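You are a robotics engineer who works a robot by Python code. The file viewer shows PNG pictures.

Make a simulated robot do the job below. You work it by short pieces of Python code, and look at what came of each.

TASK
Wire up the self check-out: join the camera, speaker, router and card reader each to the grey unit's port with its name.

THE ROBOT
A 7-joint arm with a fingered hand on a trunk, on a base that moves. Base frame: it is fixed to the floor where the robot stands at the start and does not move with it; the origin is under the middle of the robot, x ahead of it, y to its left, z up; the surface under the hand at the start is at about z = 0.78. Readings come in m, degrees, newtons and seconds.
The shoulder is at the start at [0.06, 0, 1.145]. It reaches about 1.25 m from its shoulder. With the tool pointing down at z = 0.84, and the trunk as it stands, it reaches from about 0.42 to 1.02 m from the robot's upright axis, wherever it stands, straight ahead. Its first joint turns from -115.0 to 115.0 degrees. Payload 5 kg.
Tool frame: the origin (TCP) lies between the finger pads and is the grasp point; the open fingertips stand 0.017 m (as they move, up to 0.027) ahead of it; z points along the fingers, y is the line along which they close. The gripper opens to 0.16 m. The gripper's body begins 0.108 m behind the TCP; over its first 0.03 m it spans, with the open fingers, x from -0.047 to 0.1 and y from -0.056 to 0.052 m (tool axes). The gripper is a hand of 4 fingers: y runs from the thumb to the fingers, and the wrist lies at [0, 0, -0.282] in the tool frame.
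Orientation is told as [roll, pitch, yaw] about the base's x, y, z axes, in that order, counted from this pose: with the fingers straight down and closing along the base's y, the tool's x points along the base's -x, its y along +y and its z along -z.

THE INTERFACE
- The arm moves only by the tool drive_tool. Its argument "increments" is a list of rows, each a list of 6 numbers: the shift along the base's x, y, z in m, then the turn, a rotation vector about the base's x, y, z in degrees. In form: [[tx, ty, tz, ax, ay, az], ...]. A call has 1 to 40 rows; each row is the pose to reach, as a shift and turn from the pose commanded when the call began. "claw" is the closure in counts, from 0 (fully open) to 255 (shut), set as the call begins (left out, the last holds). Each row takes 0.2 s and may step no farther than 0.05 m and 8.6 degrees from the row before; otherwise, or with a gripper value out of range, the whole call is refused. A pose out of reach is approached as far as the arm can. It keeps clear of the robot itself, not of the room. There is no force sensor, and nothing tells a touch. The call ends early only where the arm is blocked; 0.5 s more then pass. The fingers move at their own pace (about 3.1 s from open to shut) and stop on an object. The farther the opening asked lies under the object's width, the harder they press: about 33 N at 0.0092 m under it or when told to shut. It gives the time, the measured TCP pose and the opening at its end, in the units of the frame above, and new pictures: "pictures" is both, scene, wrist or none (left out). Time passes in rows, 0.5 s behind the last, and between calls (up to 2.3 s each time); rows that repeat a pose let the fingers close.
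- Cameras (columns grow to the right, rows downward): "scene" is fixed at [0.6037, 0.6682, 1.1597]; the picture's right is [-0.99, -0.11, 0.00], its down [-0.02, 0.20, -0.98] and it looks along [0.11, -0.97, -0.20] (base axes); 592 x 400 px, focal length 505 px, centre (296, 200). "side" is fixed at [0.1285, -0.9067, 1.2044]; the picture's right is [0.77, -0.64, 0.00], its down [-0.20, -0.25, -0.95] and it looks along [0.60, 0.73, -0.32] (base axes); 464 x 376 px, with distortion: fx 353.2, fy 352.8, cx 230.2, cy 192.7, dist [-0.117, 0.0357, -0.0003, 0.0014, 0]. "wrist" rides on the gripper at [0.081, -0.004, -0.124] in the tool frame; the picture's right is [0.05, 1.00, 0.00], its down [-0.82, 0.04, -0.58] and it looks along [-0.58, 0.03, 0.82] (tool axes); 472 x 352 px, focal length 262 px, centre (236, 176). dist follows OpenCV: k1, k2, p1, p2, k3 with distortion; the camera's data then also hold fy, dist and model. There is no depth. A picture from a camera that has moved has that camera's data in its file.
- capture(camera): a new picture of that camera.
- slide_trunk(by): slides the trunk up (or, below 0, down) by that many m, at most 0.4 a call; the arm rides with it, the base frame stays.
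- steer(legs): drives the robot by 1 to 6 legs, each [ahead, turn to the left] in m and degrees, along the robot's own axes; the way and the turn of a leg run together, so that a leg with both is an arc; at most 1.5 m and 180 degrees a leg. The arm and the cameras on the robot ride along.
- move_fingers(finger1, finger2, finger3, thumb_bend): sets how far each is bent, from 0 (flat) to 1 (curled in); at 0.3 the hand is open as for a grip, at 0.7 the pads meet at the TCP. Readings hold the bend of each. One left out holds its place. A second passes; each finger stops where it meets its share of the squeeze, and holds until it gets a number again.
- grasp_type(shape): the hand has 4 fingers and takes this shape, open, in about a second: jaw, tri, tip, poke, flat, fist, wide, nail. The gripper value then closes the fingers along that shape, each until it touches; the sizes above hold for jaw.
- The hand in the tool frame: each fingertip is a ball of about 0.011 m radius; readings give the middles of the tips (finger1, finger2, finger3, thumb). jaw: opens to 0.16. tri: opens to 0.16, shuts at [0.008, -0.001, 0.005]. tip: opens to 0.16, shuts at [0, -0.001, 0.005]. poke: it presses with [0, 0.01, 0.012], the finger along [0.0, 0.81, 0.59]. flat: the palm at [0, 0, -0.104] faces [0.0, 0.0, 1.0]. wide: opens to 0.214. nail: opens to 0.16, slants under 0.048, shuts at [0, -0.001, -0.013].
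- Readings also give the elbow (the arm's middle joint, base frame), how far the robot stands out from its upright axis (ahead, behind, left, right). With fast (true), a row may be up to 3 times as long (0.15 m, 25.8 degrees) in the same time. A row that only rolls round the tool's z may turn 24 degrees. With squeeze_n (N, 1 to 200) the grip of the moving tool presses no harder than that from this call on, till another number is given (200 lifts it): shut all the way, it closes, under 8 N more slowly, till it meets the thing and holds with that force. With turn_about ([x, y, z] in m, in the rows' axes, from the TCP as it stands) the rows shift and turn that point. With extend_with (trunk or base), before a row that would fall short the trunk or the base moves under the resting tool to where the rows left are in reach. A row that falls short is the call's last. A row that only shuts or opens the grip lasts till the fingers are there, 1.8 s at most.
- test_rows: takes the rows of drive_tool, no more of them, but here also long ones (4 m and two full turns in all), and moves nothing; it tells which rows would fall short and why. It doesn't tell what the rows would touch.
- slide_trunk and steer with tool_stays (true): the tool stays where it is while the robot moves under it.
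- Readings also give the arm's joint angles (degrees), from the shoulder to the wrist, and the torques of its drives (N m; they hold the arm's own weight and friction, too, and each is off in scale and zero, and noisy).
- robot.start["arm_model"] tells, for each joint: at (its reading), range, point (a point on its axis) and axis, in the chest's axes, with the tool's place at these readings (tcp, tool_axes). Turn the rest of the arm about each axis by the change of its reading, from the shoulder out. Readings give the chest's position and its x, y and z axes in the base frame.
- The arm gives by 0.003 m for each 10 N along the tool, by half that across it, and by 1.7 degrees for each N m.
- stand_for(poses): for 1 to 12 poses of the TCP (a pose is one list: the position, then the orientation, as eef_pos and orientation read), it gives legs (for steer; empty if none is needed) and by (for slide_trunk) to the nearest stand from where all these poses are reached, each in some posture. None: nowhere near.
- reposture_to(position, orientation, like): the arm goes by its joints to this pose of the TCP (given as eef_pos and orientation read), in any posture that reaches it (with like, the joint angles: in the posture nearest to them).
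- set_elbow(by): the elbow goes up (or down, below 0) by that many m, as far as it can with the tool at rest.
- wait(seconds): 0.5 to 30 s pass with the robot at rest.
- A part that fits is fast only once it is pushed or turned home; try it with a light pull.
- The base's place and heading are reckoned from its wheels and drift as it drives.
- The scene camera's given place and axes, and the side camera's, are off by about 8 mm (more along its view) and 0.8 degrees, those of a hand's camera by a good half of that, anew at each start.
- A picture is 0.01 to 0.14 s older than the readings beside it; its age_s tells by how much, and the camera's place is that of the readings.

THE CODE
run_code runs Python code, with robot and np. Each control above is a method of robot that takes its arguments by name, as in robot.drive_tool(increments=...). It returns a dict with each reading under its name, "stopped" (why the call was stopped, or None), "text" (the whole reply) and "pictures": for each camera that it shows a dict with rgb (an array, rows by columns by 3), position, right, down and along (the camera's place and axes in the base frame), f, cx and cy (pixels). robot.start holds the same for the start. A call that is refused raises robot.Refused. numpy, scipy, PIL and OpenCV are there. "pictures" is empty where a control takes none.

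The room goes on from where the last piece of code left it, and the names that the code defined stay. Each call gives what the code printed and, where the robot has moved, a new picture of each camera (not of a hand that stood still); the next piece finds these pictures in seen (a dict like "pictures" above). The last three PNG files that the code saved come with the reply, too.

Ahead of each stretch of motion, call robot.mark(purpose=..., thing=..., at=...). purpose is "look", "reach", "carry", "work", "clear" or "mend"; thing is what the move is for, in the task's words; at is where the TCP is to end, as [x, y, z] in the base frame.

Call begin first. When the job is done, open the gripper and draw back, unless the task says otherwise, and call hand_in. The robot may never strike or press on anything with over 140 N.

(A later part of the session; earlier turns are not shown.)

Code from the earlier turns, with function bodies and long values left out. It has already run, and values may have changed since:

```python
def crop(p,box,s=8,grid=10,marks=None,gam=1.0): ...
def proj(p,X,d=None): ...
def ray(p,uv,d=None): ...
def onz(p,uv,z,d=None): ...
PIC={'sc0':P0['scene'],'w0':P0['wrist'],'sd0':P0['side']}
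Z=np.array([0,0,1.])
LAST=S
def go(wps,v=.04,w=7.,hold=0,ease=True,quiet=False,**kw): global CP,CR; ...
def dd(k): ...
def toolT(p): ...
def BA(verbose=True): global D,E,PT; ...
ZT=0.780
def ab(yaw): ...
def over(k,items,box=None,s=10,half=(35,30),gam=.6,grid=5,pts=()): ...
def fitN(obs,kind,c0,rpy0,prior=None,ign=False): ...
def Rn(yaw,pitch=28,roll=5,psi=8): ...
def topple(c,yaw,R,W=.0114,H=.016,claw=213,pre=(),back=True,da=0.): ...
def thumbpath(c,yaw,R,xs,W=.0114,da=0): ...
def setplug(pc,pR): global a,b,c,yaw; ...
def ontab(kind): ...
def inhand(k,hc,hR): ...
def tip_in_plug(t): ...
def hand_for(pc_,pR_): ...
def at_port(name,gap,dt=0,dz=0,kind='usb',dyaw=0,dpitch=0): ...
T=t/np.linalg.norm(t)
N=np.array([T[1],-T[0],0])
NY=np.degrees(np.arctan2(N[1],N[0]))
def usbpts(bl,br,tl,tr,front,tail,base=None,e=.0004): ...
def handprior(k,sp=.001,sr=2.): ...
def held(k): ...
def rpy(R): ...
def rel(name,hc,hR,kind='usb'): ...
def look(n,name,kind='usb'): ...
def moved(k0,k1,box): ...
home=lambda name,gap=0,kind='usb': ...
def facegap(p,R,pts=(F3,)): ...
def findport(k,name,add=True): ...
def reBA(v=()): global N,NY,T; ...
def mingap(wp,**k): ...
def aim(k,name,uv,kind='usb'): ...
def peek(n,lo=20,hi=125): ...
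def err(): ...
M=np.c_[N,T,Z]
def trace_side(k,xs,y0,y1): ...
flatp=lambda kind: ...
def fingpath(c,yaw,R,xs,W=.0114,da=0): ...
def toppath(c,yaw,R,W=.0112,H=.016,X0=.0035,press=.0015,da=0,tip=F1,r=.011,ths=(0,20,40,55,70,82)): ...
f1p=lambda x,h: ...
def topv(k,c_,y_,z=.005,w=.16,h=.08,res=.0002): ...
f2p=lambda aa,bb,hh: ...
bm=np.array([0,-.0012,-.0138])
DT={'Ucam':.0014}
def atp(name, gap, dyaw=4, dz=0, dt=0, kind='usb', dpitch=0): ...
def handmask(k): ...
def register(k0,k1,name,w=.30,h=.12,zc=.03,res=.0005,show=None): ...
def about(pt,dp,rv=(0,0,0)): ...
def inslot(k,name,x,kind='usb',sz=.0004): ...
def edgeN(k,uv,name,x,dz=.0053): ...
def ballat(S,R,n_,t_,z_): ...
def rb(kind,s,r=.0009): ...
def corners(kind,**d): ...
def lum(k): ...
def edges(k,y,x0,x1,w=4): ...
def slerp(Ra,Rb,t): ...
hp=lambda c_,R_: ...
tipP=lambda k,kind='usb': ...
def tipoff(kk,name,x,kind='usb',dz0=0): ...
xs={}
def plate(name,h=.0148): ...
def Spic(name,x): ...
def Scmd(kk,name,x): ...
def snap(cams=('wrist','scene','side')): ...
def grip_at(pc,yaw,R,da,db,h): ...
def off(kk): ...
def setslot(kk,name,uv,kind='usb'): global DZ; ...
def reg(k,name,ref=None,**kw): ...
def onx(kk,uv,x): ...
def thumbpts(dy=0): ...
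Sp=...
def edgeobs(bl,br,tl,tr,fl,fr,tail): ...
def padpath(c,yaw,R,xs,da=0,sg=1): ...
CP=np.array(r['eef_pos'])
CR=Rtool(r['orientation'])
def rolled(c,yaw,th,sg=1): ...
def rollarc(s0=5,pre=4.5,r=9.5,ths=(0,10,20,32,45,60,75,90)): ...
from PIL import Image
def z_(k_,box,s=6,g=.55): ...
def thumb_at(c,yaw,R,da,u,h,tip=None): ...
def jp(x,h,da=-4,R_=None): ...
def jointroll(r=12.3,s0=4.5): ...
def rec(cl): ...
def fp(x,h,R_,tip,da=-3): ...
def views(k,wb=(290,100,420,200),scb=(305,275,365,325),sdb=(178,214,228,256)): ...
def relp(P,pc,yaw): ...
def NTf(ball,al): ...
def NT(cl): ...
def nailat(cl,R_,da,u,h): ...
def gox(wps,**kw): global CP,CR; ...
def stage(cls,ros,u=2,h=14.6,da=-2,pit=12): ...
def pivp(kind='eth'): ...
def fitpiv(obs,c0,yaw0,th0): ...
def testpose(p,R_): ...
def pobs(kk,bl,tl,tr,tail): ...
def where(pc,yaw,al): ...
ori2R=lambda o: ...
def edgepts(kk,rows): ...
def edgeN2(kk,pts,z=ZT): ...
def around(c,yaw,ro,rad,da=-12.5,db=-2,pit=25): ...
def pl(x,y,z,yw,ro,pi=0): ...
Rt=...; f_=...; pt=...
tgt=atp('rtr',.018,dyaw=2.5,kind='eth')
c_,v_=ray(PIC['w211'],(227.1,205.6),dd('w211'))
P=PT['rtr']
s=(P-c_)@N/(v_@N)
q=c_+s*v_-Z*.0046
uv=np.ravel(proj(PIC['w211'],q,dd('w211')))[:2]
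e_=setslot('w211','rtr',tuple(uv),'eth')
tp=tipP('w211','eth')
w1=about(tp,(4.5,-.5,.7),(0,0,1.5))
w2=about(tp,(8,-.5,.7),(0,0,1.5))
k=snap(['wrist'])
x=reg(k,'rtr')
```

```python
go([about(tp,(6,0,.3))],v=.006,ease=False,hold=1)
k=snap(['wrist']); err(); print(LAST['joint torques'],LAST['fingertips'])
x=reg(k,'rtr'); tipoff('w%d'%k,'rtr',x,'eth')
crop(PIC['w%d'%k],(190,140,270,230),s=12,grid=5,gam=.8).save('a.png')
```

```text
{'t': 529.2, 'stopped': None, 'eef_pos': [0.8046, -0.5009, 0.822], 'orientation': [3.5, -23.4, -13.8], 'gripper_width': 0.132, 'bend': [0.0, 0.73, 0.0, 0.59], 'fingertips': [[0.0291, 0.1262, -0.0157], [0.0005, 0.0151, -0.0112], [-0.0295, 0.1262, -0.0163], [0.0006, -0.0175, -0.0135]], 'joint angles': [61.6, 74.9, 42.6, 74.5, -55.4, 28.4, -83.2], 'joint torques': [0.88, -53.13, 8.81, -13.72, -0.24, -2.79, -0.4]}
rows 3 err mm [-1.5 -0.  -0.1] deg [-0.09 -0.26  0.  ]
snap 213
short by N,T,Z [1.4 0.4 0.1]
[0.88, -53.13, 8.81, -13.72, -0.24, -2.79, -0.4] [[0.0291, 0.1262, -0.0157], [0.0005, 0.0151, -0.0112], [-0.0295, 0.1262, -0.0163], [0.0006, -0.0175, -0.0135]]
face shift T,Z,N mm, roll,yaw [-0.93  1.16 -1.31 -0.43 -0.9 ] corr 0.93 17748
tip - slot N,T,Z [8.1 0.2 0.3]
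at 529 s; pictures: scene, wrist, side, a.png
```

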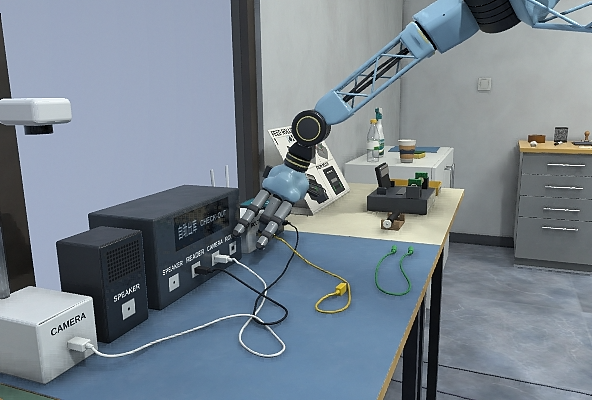

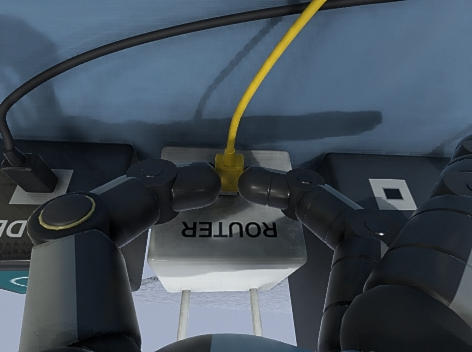

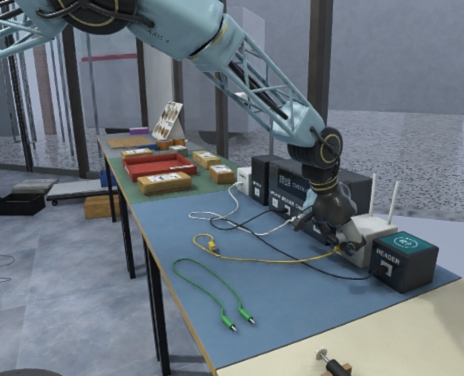

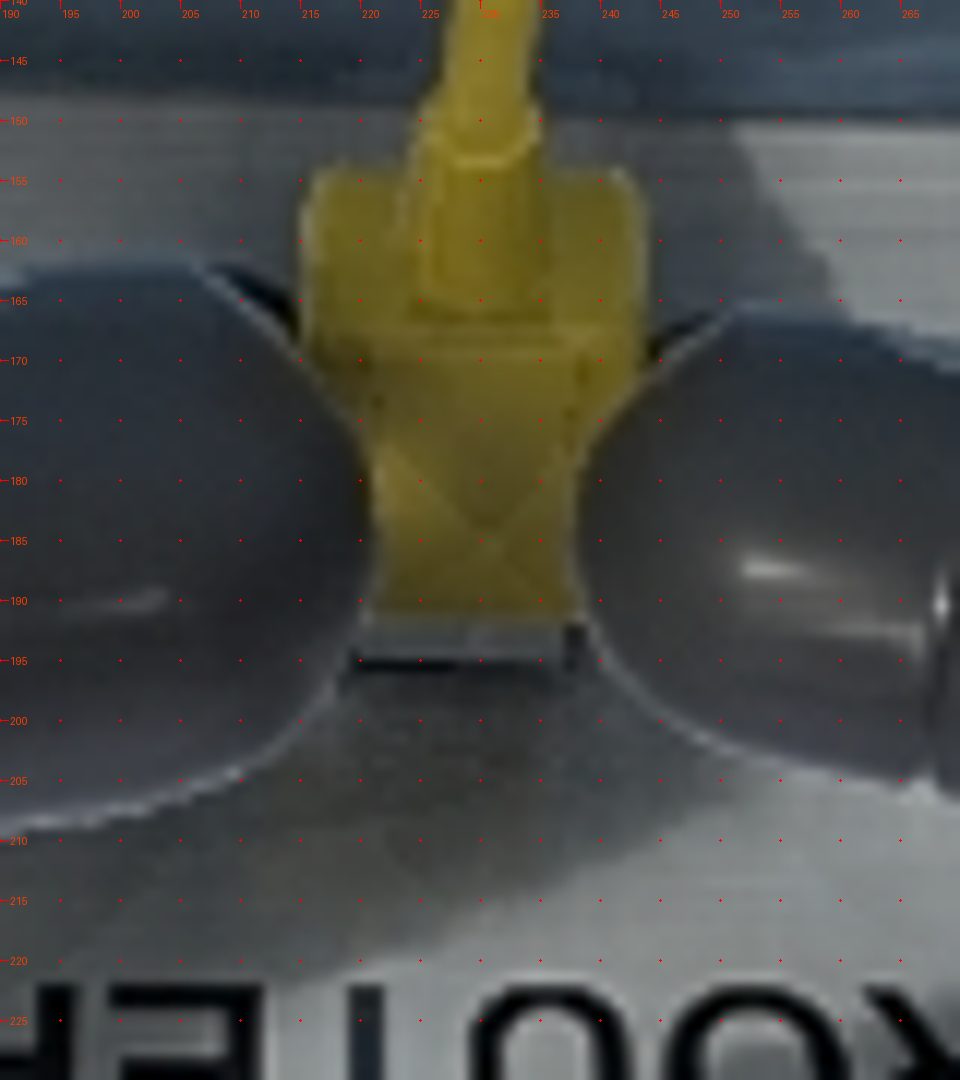

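```python
tp=tipP('w213','eth')-N*.008
go([about(tp,(4,0,0),(0,0,1.3))],v=.006,ease=False,hold=1)
k=snap(['wrist']); err(); print(LAST['joint torques'],LAST['fingertips'])
x=reg(k,'rtr'); tipoff('w%d'%k,'rtr',x,'eth')
crop(PIC['w%d'%k],(190,140,270,230),s=12,grid=5,gam=.8).save('a.png')
print([Scmd(kk,'rtr',xs[kk]) for kk in ('w212','w213','w214')])
```

```text
{'t': 529.8, 'stopped': None, 'eef_pos': [0.8078, -0.5013, 0.8214], 'orientation': [3.5, -23.2, -12.3], 'gripper_width': 0.1319, 'bend': [0.0, 0.72, 0.0, 0.59], 'fingertips': [[0.0291, 0.1262, -0.0157], [0.0005, 0.0151, -0.0112], [-0.0295, 0.1262, -0.0163], [0.0004, -0.0172, -0.0138]], 'joint angles': [61.8, 75.8, 43.8, 73.2, -55.0, 29.7, -85.8], 'joint torques': [1.25, -51.94, 7.59, -12.81, -0.22, -2.33, -0.49]}
rows 2 err mm [-2.   1.2 -0.7] deg [-0.04 -0.07  0.2 ]
snap 214
short by N,T,Z [ 2.2 -0.6  0.7]
[1.25, -51.94, 7.59, -12.81, -0.22, -2.33, -0.49] [[0.0291, 0.1262, -0.0157], [0.0005, 0.0151, -0.0112], [-0.0295, 0.1262, -0.0163], [0.0004, -0.0172, -0.0138]]
face shift T,Z,N mm, roll,yaw [-1.83 -0.52 -0.53 -0.35 -0.82] corr 0.86 17398
tip - slot N,T,Z [11.9  0.8 -0.3]
[array([ 0.8288, -0.5053,  0.8196]), array([ 0.829 , -0.5067,  0.8199]), array([ 0.8286, -0.5059,  0.8198])]
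at 530 s; pictures: scene, wrist, side, a.png
```

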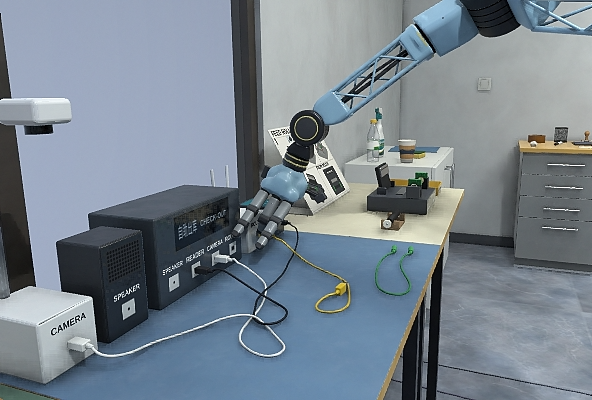

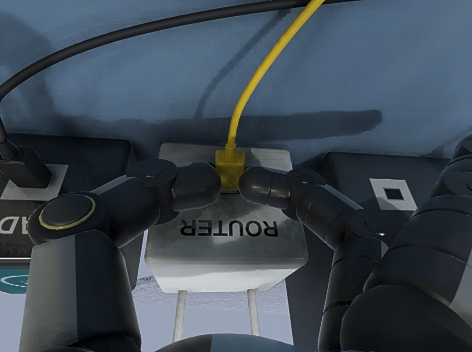

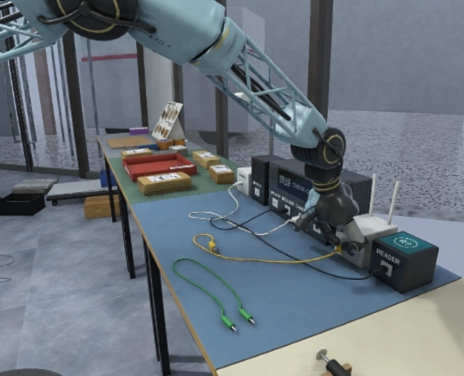

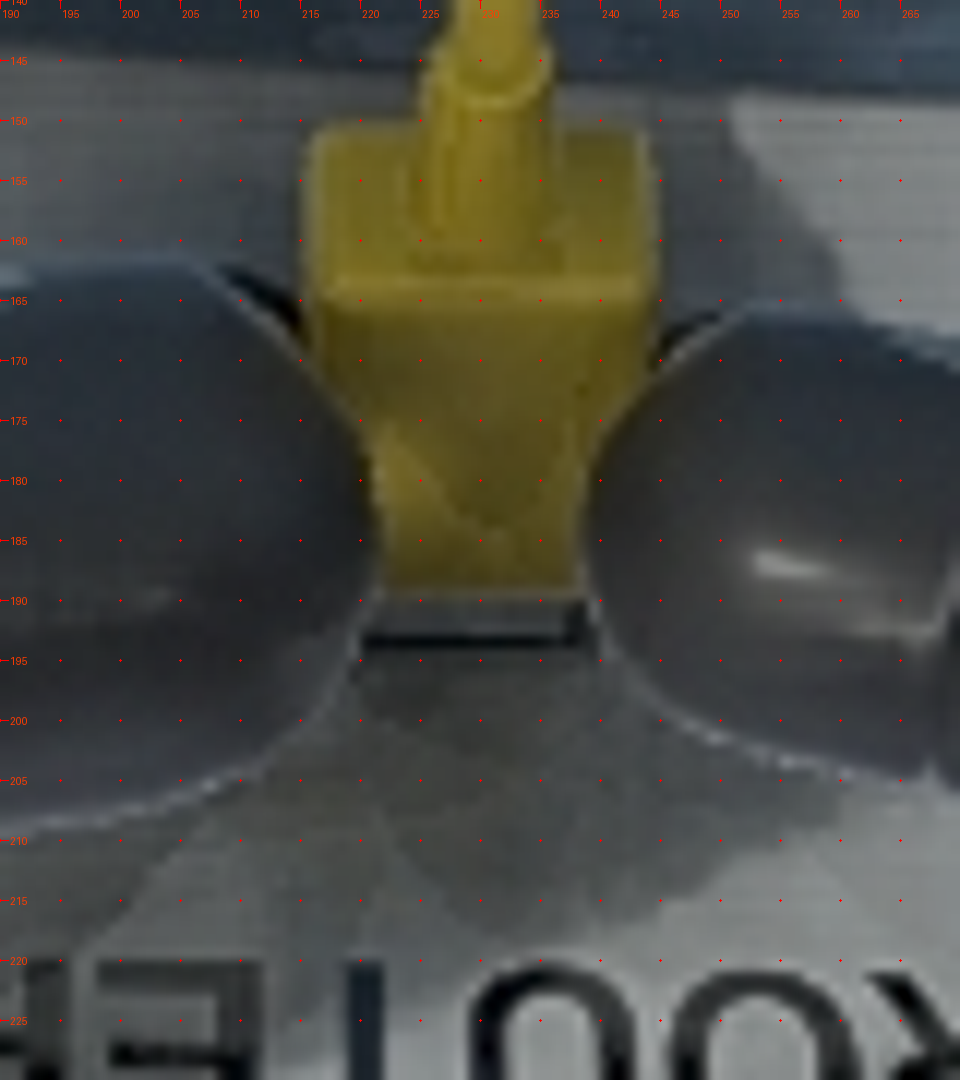

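```python
S=np.mean([Scmd(kk,'rtr',xs[kk]) for kk in ('w212','w213','w214')],0)
R=Rn(NY+2,33,3,0)
print(((CP+CR@bm-S)@M*1000).round(1))
go([(CP-N*.002,CR)],claw=222,hold=1,quiet=True)
go([ballat(S,slerp(CR,R,.6),-44,-2,13),ballat(S,R,-53,-2,11)],v=.007,w=4,hold=1)
k=snap(['wrist','side']); err()
crop(PIC['w%d'%k],(180,140,280,240),s=11,grid=5,gam=.8).save('a.png')
```

```text
[-24.5  -4.3  14.9]
{'t': 532.5, 'stopped': None, 'eef_pos': [0.7854, -0.4936, 0.8183], 'orientation': [3.6, -33.0, -16.0], 'gripper_width': 0.0207, 'bend': [0.01, 0.7, 0.01, 0.55], 'fingertips': [[0.0308, 0.1243, -0.0152], [-0.0002, 0.0212, -0.0118], [-0.0299, 0.1248, -0.0154], [0.0002, -0.0232, -0.0144]], 'joint angles': [59.6, 68.8, 30.8, 85.6, -63.7, 6.6, -66.8], 'joint torques': [0.76, -49.43, 4.95, -10.5, -0.06, -1.55, -0.41]}
rows 7 err mm [ 0.4 -0.3 -1. ] deg [ 0.01 -0.05  0.04]
snap 215
short by N,T,Z [-0.4  0.2  1. ]
at 533 s; pictures: scene, wrist, side, a.png
```

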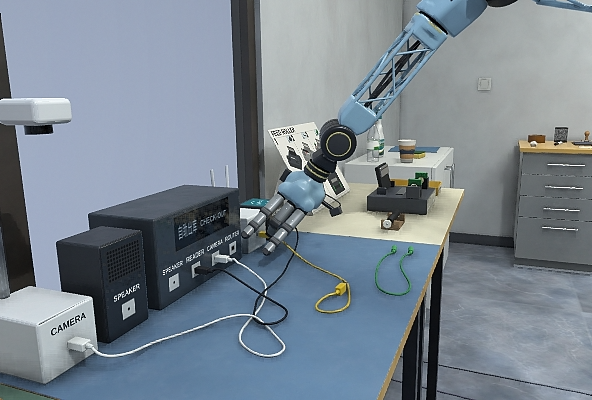

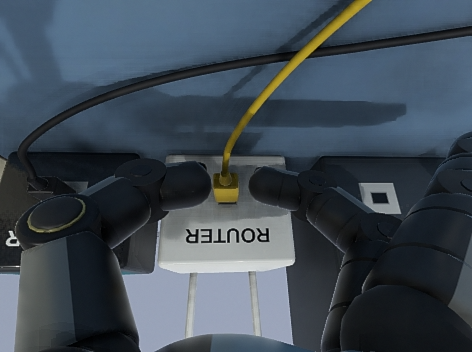

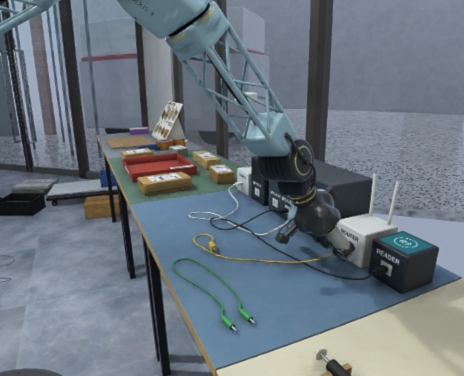

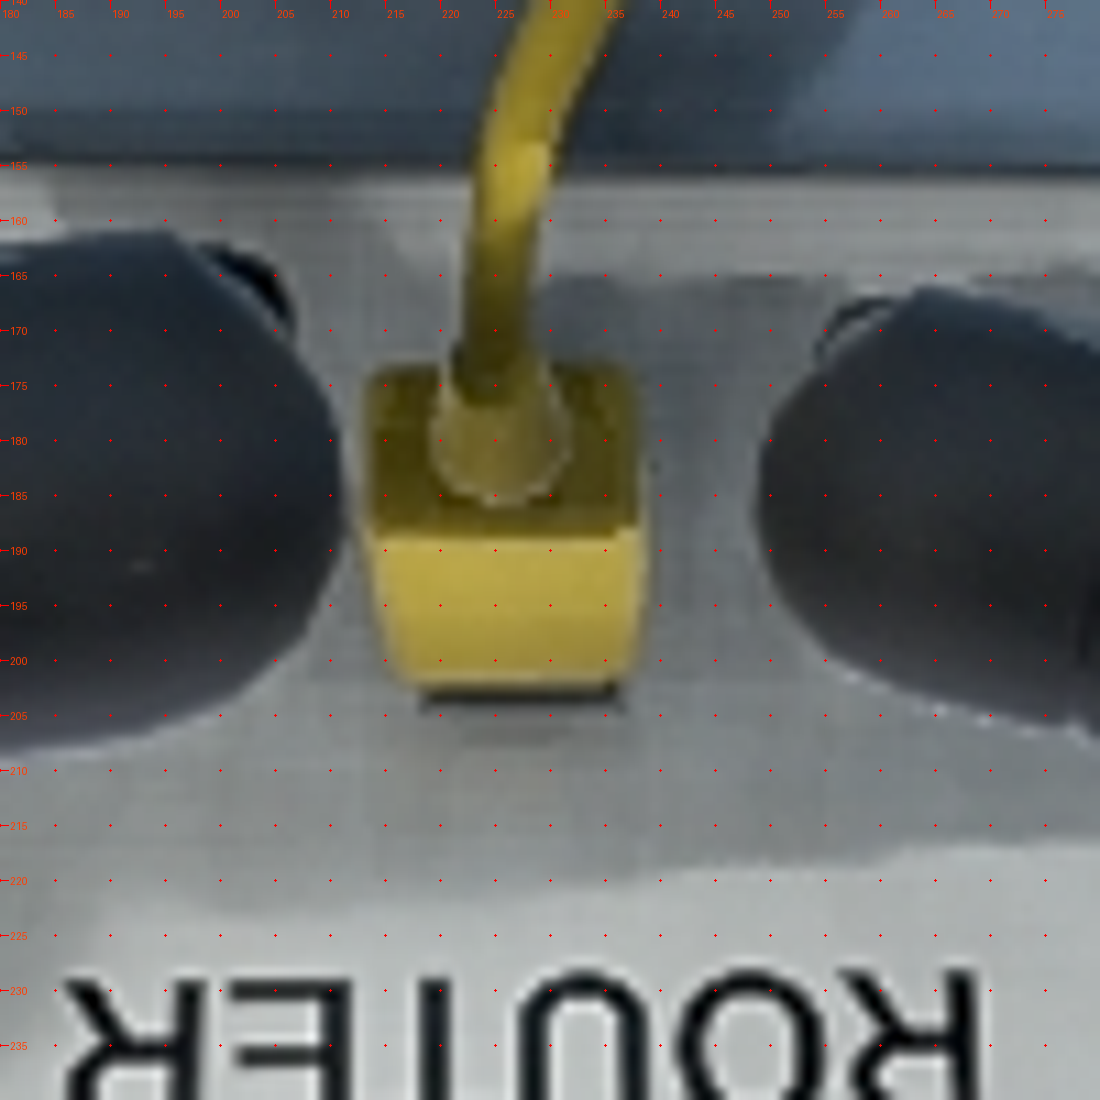

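```python
x=reg(k,'rtr')
o=usbpts((213.2,173.3),(237.6,172.8),(213.2,189),(238.8,188.3),202.6,(225.3,174.5))
f_=fitN({'w215':o},'eth',S-N*.021,[NY+4,0,0],inslot('w215','rtr',x,'eth'))
Sp=Spic('rtr',x); rear=f_[0]-f_[1][:,0]*.0135; print('rear',((rear-Sp)@M*1000).round(1),'front',((f_[0]+f_[1][:,0]*.0135-Sp)@M*1000).round(1))
Rt,pt=toolT(PIC['w215']); print('ball',((pt+Rt@bm-Sp)@M*1000).round(1), Scmd('w215','rtr',x),S)
```

```text
face shift T,Z,N mm, roll,yaw [ 0.33  1.1  -0.05 -0.27 -0.77] corr 0.87 21253
Traceback (most recent call last):
  File "code315", line 3, in <module>
    f_=fitN({'w215':o},'eth',S-N*.021,[NY+4,0,0],inslot('w215','rtr',x,'eth'))
  File "code36", line 13, in fitN
    s=least_squares(f,np.r_[c0,rpy0],x_scale=[.001]*3+[1]*3)
  File "code36", line 11, in f
    if prior:r+=list(prior(c,R))
                     ~~~~~^^^^^
TypeError: 'tuple' object is not callable
at 533 s; pictures: none, as the robot has not moved
```

```python
print(inslot('w215','rtr',x,'eth'))
def slotprior(Sp,kind='eth'):
    def pr(c_,R_):
        ax=R_[:,0]; s=((Sp-c_)@N)/(ax@N); q=c_+ax*s-Sp
        return [q@T/.0005,q@Z/.0005]
    return pr
Sp=Spic('rtr',x)
f_=fitN({'w215':o},'eth',S-N*.021,[NY+4,0,0],slotprior(Sp))
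rear=f_[0]-f_[1][:,0]*.0135; print('rear',((rear-Sp)@M*1000).round(1),'front',((f_[0]+f_[1][:,0]*.0135-Sp)@M*1000).round(1))
Rt,pt=toolT(PIC['w215']); print('ball',((pt+Rt@bm-Sp)@M*1000).round(1), Scmd('w215','rtr',x),S)
```

```text
(array([ 0.8293, -0.5057,  0.8198]), <function inslot.<locals>.f at 0x7f2f5535e020>)
[  0.8094  -0.5017   0.819  -11.7192  -3.3793  -0.749 ] sd [1.5 0.4 0.5 0.8 0.9 1. ] [ 0.4  1.2  0.3  0.6  0.3 -0.3 -0.8 -0.6 -1.3 -0.1 -0.2 -0.2  0.8]
rear [-33.6  -2.7  -1.6] front [-6.7 -0.6  0. ]
ball [-53.3  -2.3  10. ] [ 0.8295 -0.506   0.8198] [ 0.8288 -0.5059  0.8198]
at 533 s; pictures: none, as the robot has not moved
```

```python
robot.mark(purpose='work',thing='press the yellow plug home in the ROUTER box',at=[float(x) for x in ballat(S,R,-40,-1,5)[0]])
go([ballat(S,R,-52,-2.6,6)],v=.004,claw=244,squeeze_n=8,hold=1,quiet=True)
go([ballat(S,R,-44,-2,5.6),ballat(S,R,-36,-1,5.6)],v=.004,hold=1)
k=snap(['wrist']); err(); print(LAST['joint torques'],LAST['fingertips'])
x=reg(k,'rtr'); Sp=Spic('rtr',x); Rt,pt=toolT(PIC['w%d'%k]); print('ball',((pt+Rt@bm-Sp)@M*1000).round(1))
crop(PIC['w%d'%k],(180,140,280,240),s=11,grid=5,gam=.8).save('a.png')
```

```text
{'t': 535.6, 'stopped': None, 'eef_pos': [0.7968, -0.4976, 0.8124], 'orientation': [3.5, -32.9, -16.1], 'gripper_width': 0.0073, 'bend': [0.01, 0.73, 0.02, 0.86], 'fingertips': [[0.0296, 0.1257, -0.0146], [-0.0005, 0.0141, -0.0121], [-0.0297, 0.123, -0.0129], [-0.0005, -0.0147, -0.0148]], 'joint angles': [59.6, 70.8, 32.6, 82.8, -63.4, 8.8, -68.3], 'joint torques': [-4.22, -52.86, 10.31, -15.52, -0.12, -3.82, -0.51]}
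rows 7 err mm [-4.9 -0.6 -1.5] deg [-0.05  0.06 -0.11]
snap 216
short by N,T,Z [4.5 1.9 1.5]
[-4.22, -52.86, 10.31, -15.52, -0.12, -3.82, -0.51] [[0.0296, 0.1257, -0.0146], [-0.0005, 0.0141, -0.0121], [-0.0297, 0.123, -0.0129], [-0.0005, -0.0147, -0.0148]]
face shift T,Z,N mm, roll,yaw [-0.33  0.02 -1.53 -0.15 -0.04] corr 0.86 21843
ball [-40.5  -2.8   4.9]
at 536 s; pictures: scene, wrist, side, a.png
```

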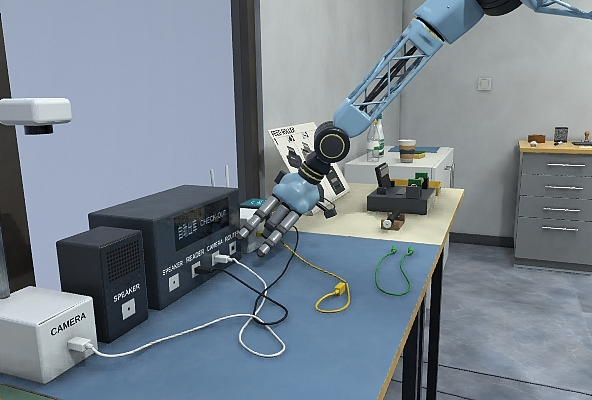

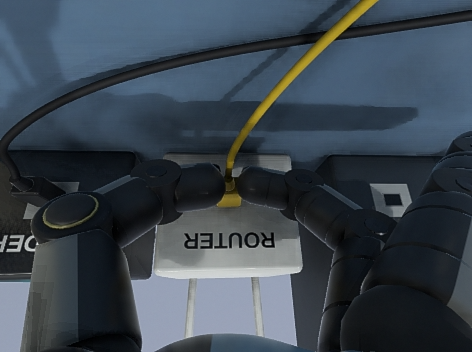

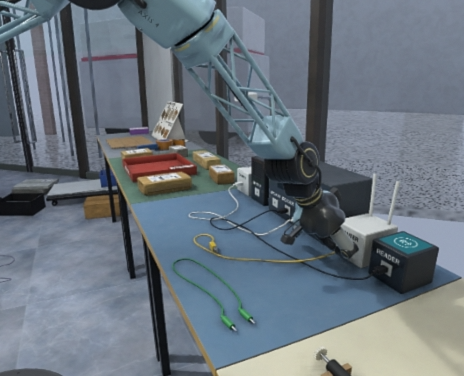

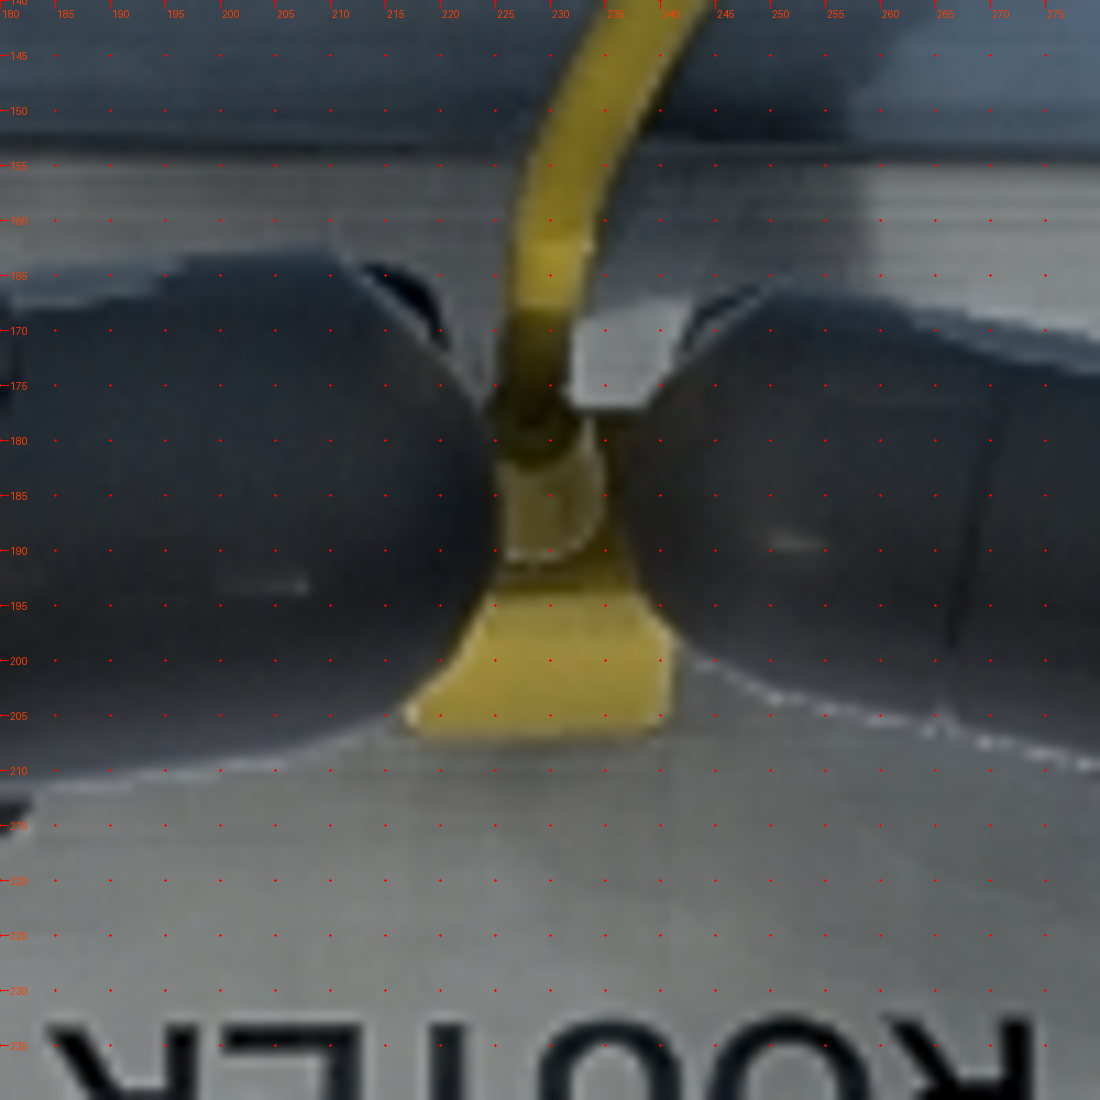

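```python
go([ballat(S,R,-33,-.5,6)],v=.004,hold=1)
k=snap(['wrist']); err(); print(LAST['joint torques'],LAST['fingertips'])
x=reg(k,'rtr'); Sp=Spic('rtr',x); Rt,pt=toolT(PIC['w%d'%k]); print('ball',((pt+Rt@bm-Sp)@M*1000).round(1))
crop(PIC['w%d'%k],(180,140,280,240),s=11,grid=5,gam=.8).save('a.png')
```

```text
{'t': 536.2, 'stopped': None, 'eef_pos': [0.7969, -0.4976, 0.8123], 'orientation': [3.5, -32.8, -16.1], 'gripper_width': 0.0074, 'bend': [0.01, 0.73, 0.02, 0.6], 'fingertips': [[0.0296, 0.1257, -0.0146], [-0.0005, 0.0141, -0.0121], [-0.0302, 0.1224, -0.0133], [-0.0005, -0.0147, -0.0148]], 'joint angles': [59.6, 70.9, 32.7, 82.7, -63.4, 9.0, -68.5], 'joint torques': [-5.37, -54.83, 10.88, -18.43, -0.36, -5.36, -0.46]}
rows 2 err mm [-7.8 -0.2 -2. ] deg [-0.02  0.16 -0.11]
snap 217
short by N,T,Z [7.4 2.4 2. ]
[-5.37, -54.83, 10.88, -18.43, -0.36, -5.36, -0.46] [[0.0296, 0.1257, -0.0146], [-0.0005, 0.0141, -0.0121], [-0.0302, 0.1224, -0.0133], [-0.0005, -0.0147, -0.0148]]
face shift T,Z,N mm, roll,yaw [-0.35  0.13 -1.5  -0.15 -0.  ] corr 0.85 21844
ball [-40.4  -2.7   4.8]
at 536 s; pictures: scene, wrist, side, a.png
```

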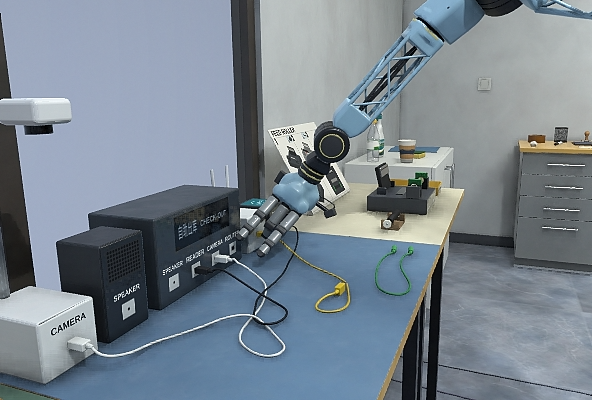

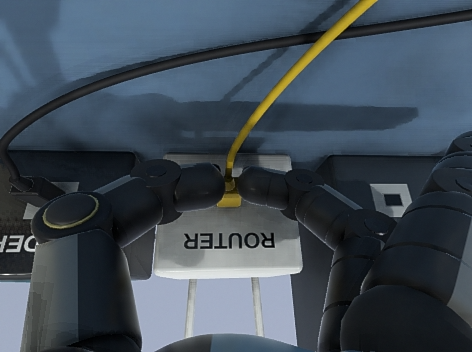

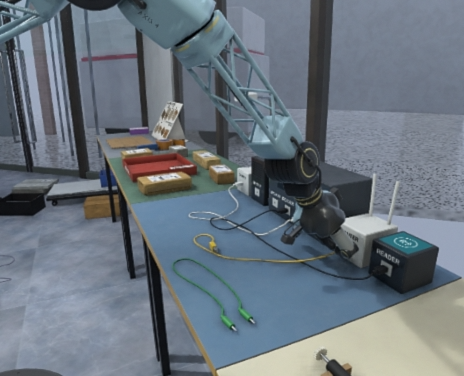

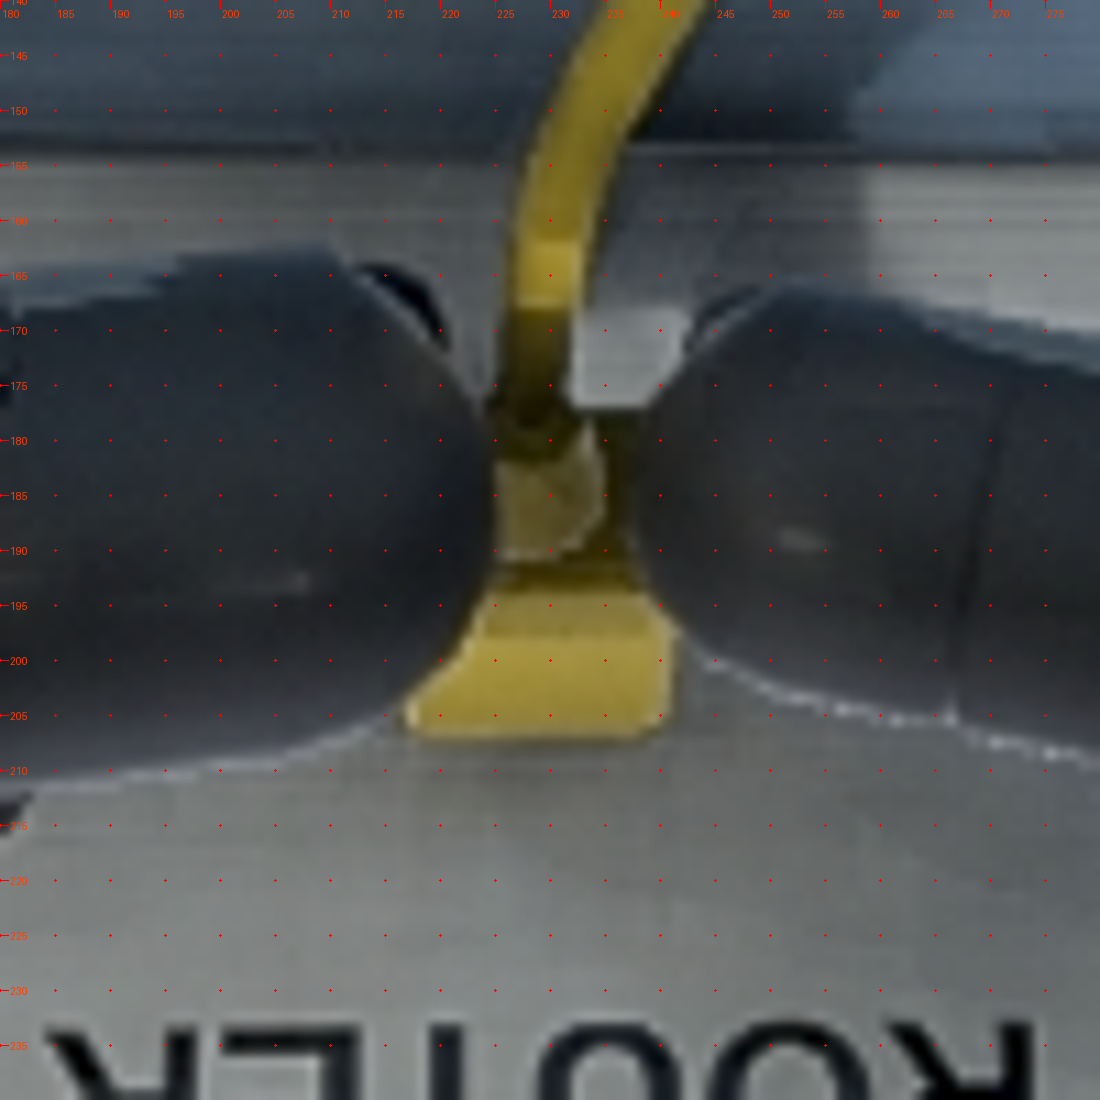

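```python
R13=Rn(NY+13,33,3,0)
robot.mark(purpose='work',thing='test pull on the yellow plug in the ROUTER box',at=[float(x) for x in ballat(S,R13,-21,-1,1)[0]])
go([ballat(S,R,-44,-2,6)],v=.006,claw=216,hold=1,quiet=True)
go([ballat(S,slerp(R,R13,.7),-33,-2,3),ballat(S,R13,-21,-1.5,1)],v=.006,w=4,hold=1)
k=snap(['wrist']); err(); print(facegap(CP,CR))
crop(PIC['w%d'%k],(170,120,290,230),s=9,grid=5,gam=.8).save('a.png')
```

```text
{'t': 538.8, 'stopped': None, 'eef_pos': [0.8149, -0.5019, 0.8093], 'orientation': [3.2, -33.4, -5.0], 'gripper_width': 0.0263, 'bend': [0.01, 0.69, 0.02, 0.55], 'fingertips': [[0.0296, 0.1257, -0.0146], [-0.0004, 0.022, -0.0115], [-0.0302, 0.1224, -0.0133], [0.0005, -0.025, -0.0148]], 'joint angles': [68.0, 80.7, 49.8, 76.3, -62.5, 21.2, -92.7], 'joint torques': [0.06, -50.85, 9.02, -7.95, 0.21, -1.68, -0.48]}
rows 7 err mm [-0.9 -1.7  0. ] deg [-0.35 -0.42 -0.18]
snap 218
short by N,T,Z [ 0.4  1.9 -0. ]
[0.025]
at 539 s; pictures: scene, wrist, side, a.png
```

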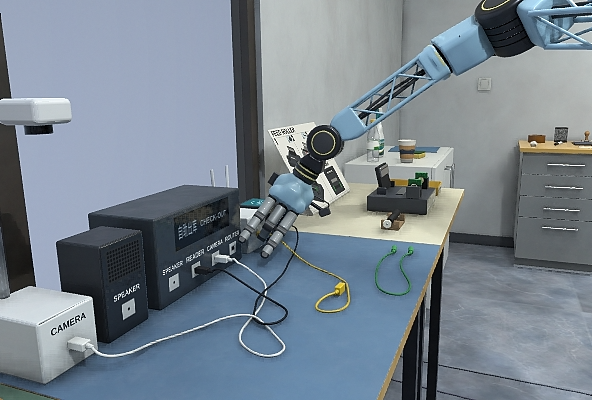

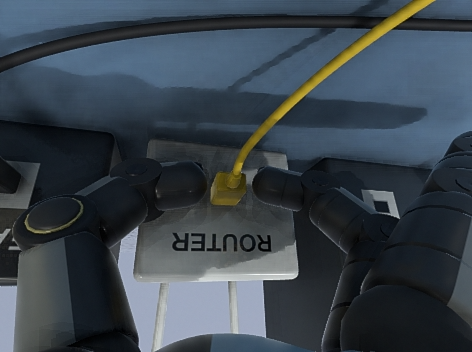

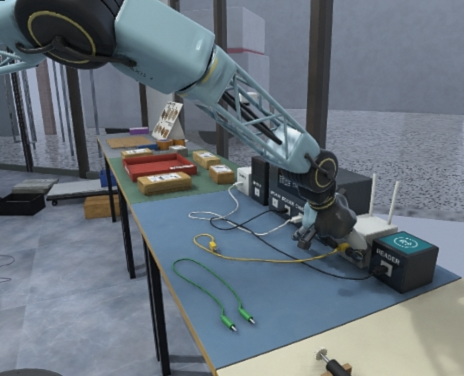

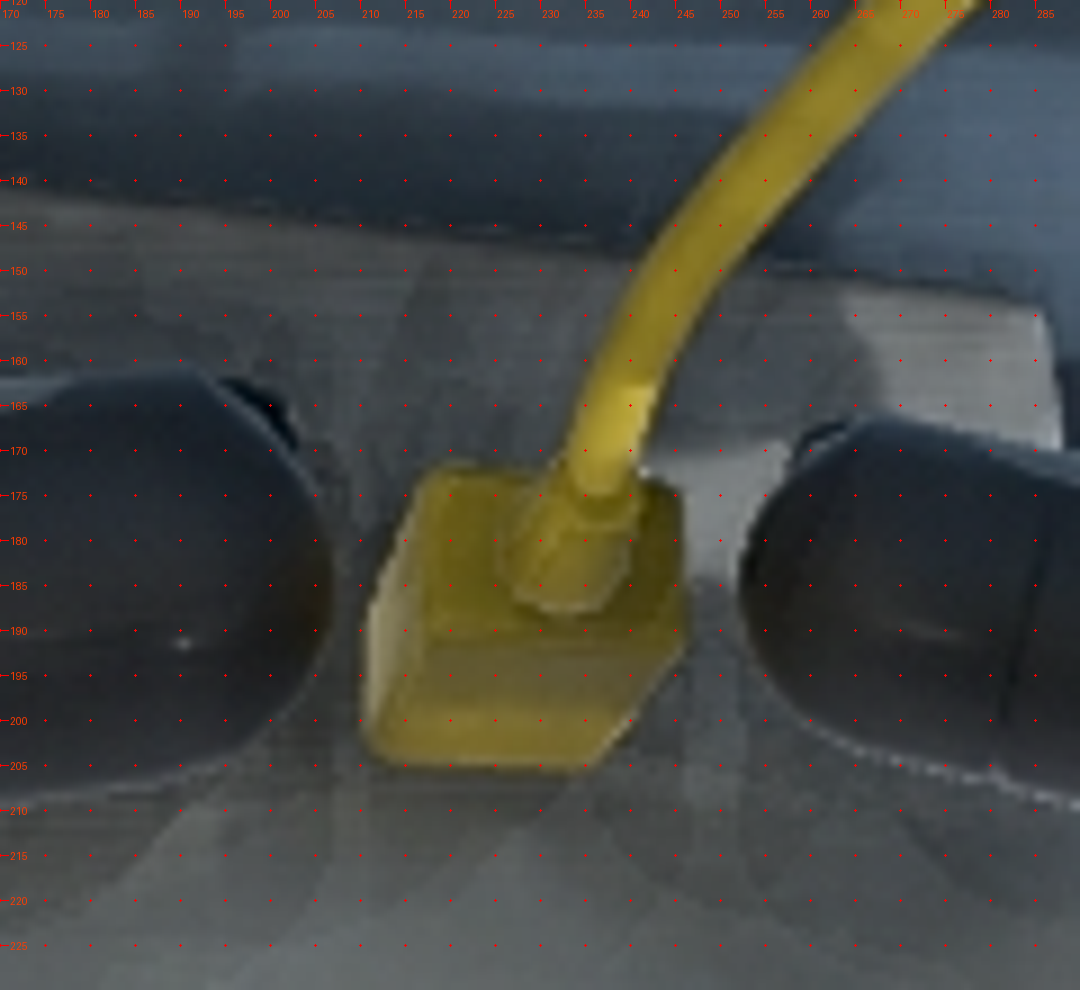

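```python
go([(CP,CR)],claw=238,squeeze_n=22,hold=1,quiet=True)
k=snap(['wrist']); k0=k; print(LAST['joint torques'],LAST['eef_pos'],LAST['fingertips'])
Pg=CP.copy()
go([(CP-N*.0042,CR)],v=.002,hold=1)
k=snap(['wrist']); err(); print(LAST['joint torques'],LAST['fingertips'])
sh=Image.new('RGB',(1440,800))
for i,k_ in enumerate((k0,k)): sh.paste(crop(PIC['w%d'%k_],(185,150,275,250),s=8,grid=5,gam=.8),(720*i,0))
sh.save('a.png')
```

```text
snap 219
[1.61, -50.42, 9.39, -9.22, 0.01, -1.71, -0.58] [0.815, -0.5008, 0.8092] [[0.0301, 0.1079, -0.0018], [0.0007, 0.0153, -0.012], [-0.0311, 0.1081, -0.0028], [0.0, -0.0204, -0.0138]]
{'t': 541.5, 'stopped': None, 'eef_pos': [0.8122, -0.5006, 0.8106], 'orientation': [3.2, -33.4, -5.0], 'gripper_width': 0.0119, 'bend': [0.22, 0.72, 0.21, 0.56], 'fingertips': [[0.0306, 0.1013, 0.0006], [0.0007, 0.0153, -0.012], [-0.0294, 0.1016, 0.0006], [0.0, -0.0204, -0.0138]], 'joint angles': [68.1, 80.3, 49.3, 77.0, -62.7, 20.6, -92.1], 'joint torques': [2.41, -49.49, 6.99, -6.66, 0.04, -0.8, -0.42]}
rows 5 err mm [ 0.4 -1.6  1.3] deg [-0.35 -0.42 -0.18]
snap 220
short by N,T,Z [-0.9  1.4 -1.3]
[2.41, -49.49, 6.99, -6.66, 0.04, -0.8, -0.42] [[0.0306, 0.1013, 0.0006], [0.0007, 0.0153, -0.012], [-0.0294, 0.1016, 0.0006], [0.0, -0.0204, -0.0138]]
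at 542 s; pictures: scene, wrist, side, a.png
```

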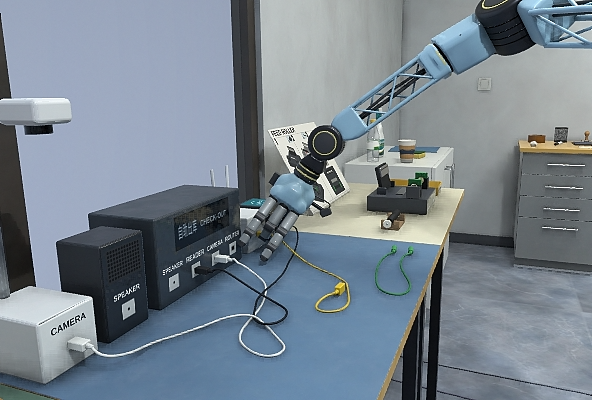

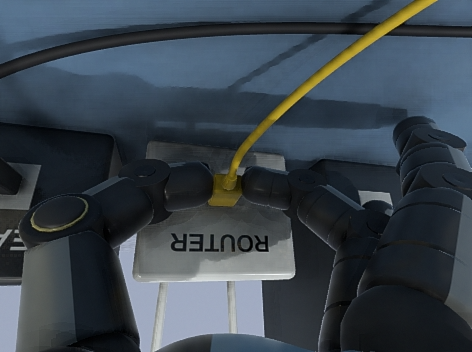

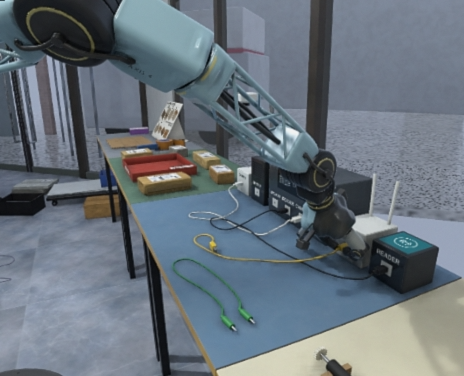

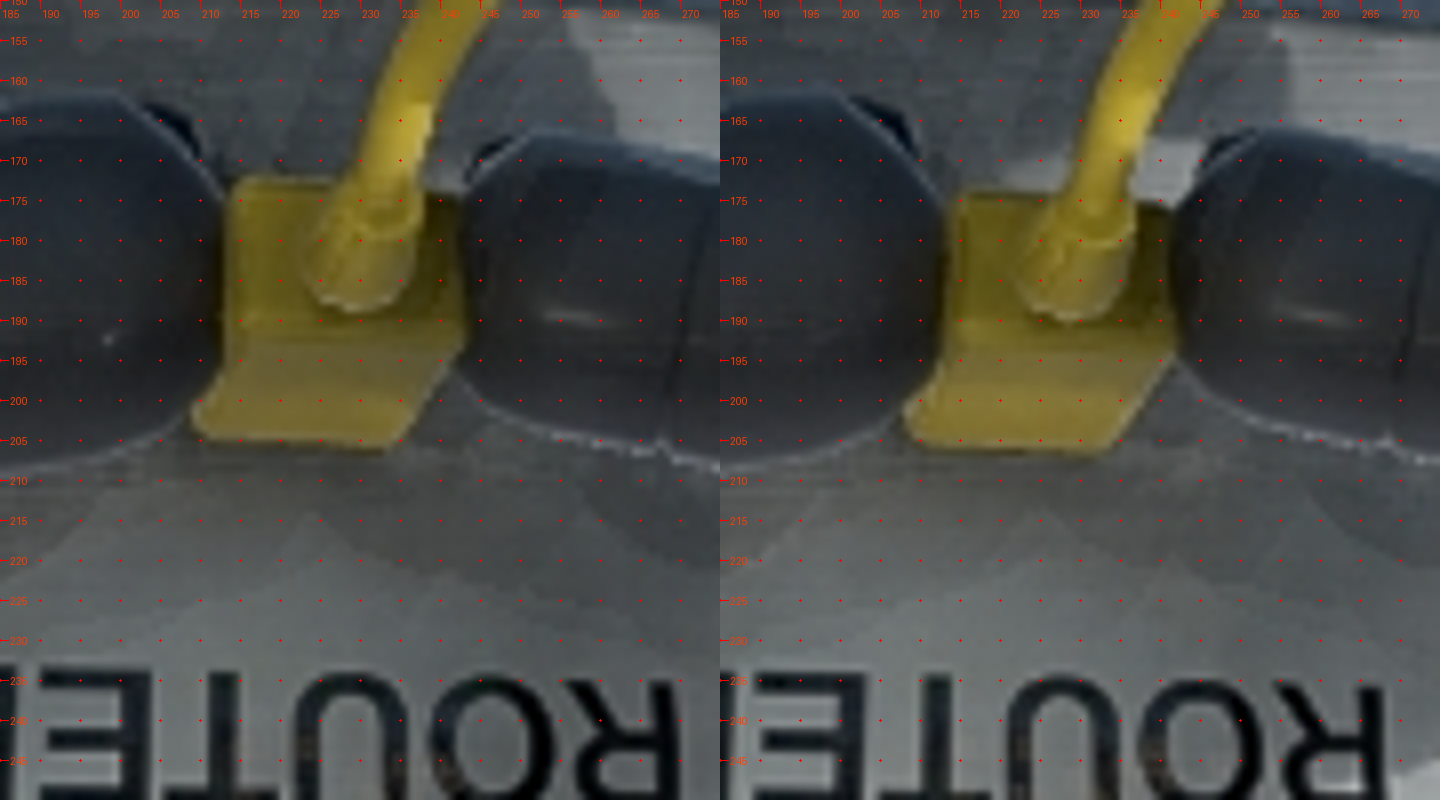

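```python
go([(Pg-N*.0065,CR)],v=.002,hold=1,quiet=True)
k1=snap(['wrist']); err(); print(LAST['joint torques'],LAST['eef_pos'])
sh=Image.new('RGB',(1440,800))
for i,k_ in enumerate((k0,k1)): sh.paste(crop(PIC['w%d'%k_],(185,150,275,250),s=8,grid=5,gam=.8),(720*i,0))
sh.save('a.png')
```

```text
snap 221
short by N,T,Z [-0.7  0.7  0.1]
[2.41, -48.85, 7.54, -8.55, 0.06, -0.76, -0.48] [0.81, -0.4992, 0.8092]
at 543 s; pictures: scene, wrist, side, a.png
```

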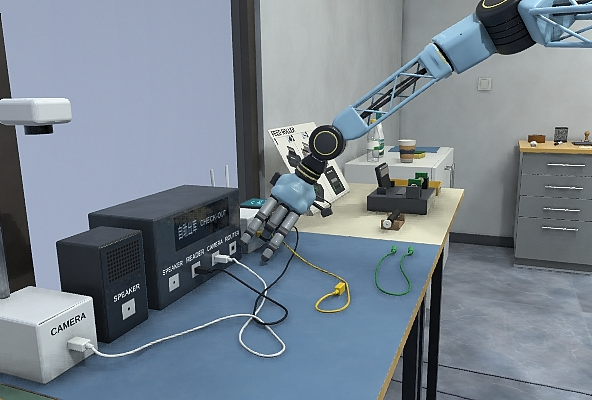

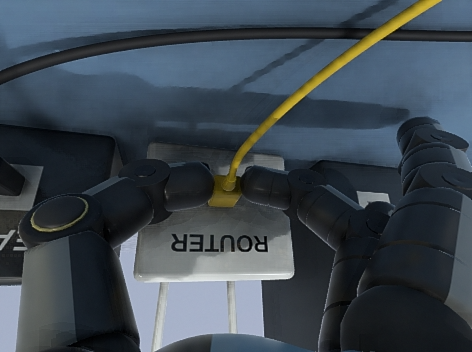

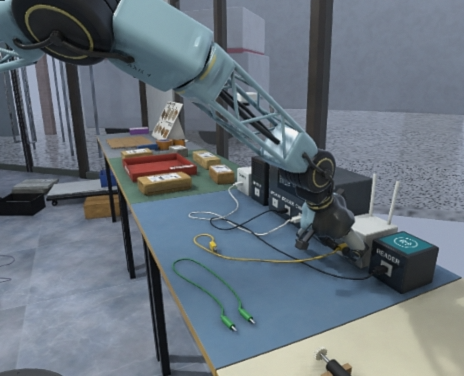

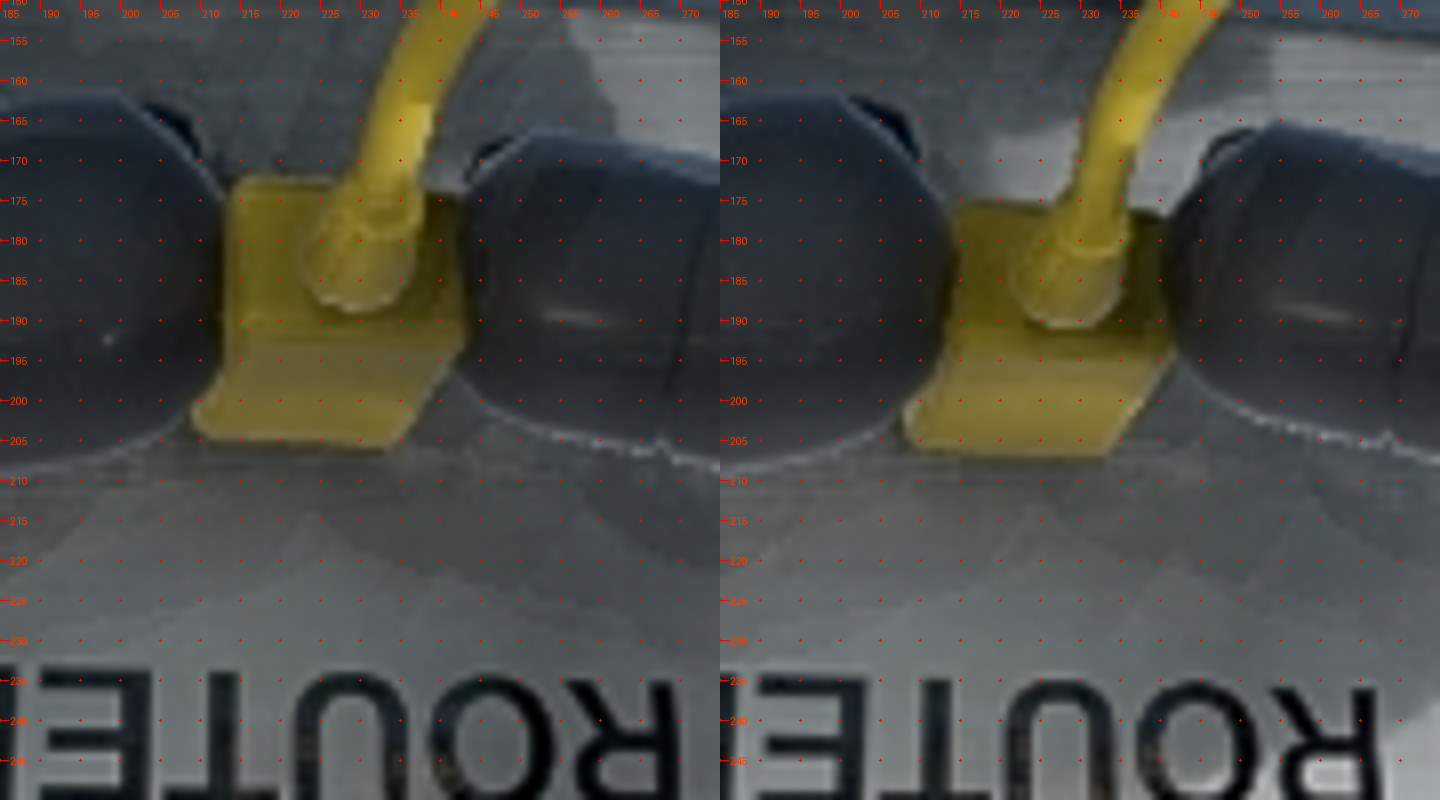

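```python
k=snap()
i1=crop(PIC['sc%d'%k],(305,262,375,322),s=12,gam=.8);i2=crop(PIC['sd%d'%k],(185,225,235,265),s=14,gam=.8)
sh=Image.new('RGB',(1540,720));sh.paste(i1,(0,0));sh.paste(i2,(840,0));sh.save('a.png')
topv('sc%d'%k,np.array([.62,-.25,ZT]),-16,z=0.005,w=.4,h=.3,res=.0004).save('b.png') if False else None
print(onz(PIC['sc%d'%k],(339,289),.788), onz(PIC['sd%d'%k],(212,244),.788))
print(onz(PIC['sc200'],(345,302),.788), onz(PIC['sc189'],(339.5,301),.788))
```

```text
snap 222
[ 0.6257 -0.2713  0.788 ] [ 0.614  -0.2427  0.788 ]
[ 0.6128 -0.2085  0.788 ] [ 0.6229 -0.212   0.788 ]
at 543 s; pictures: a.png
```

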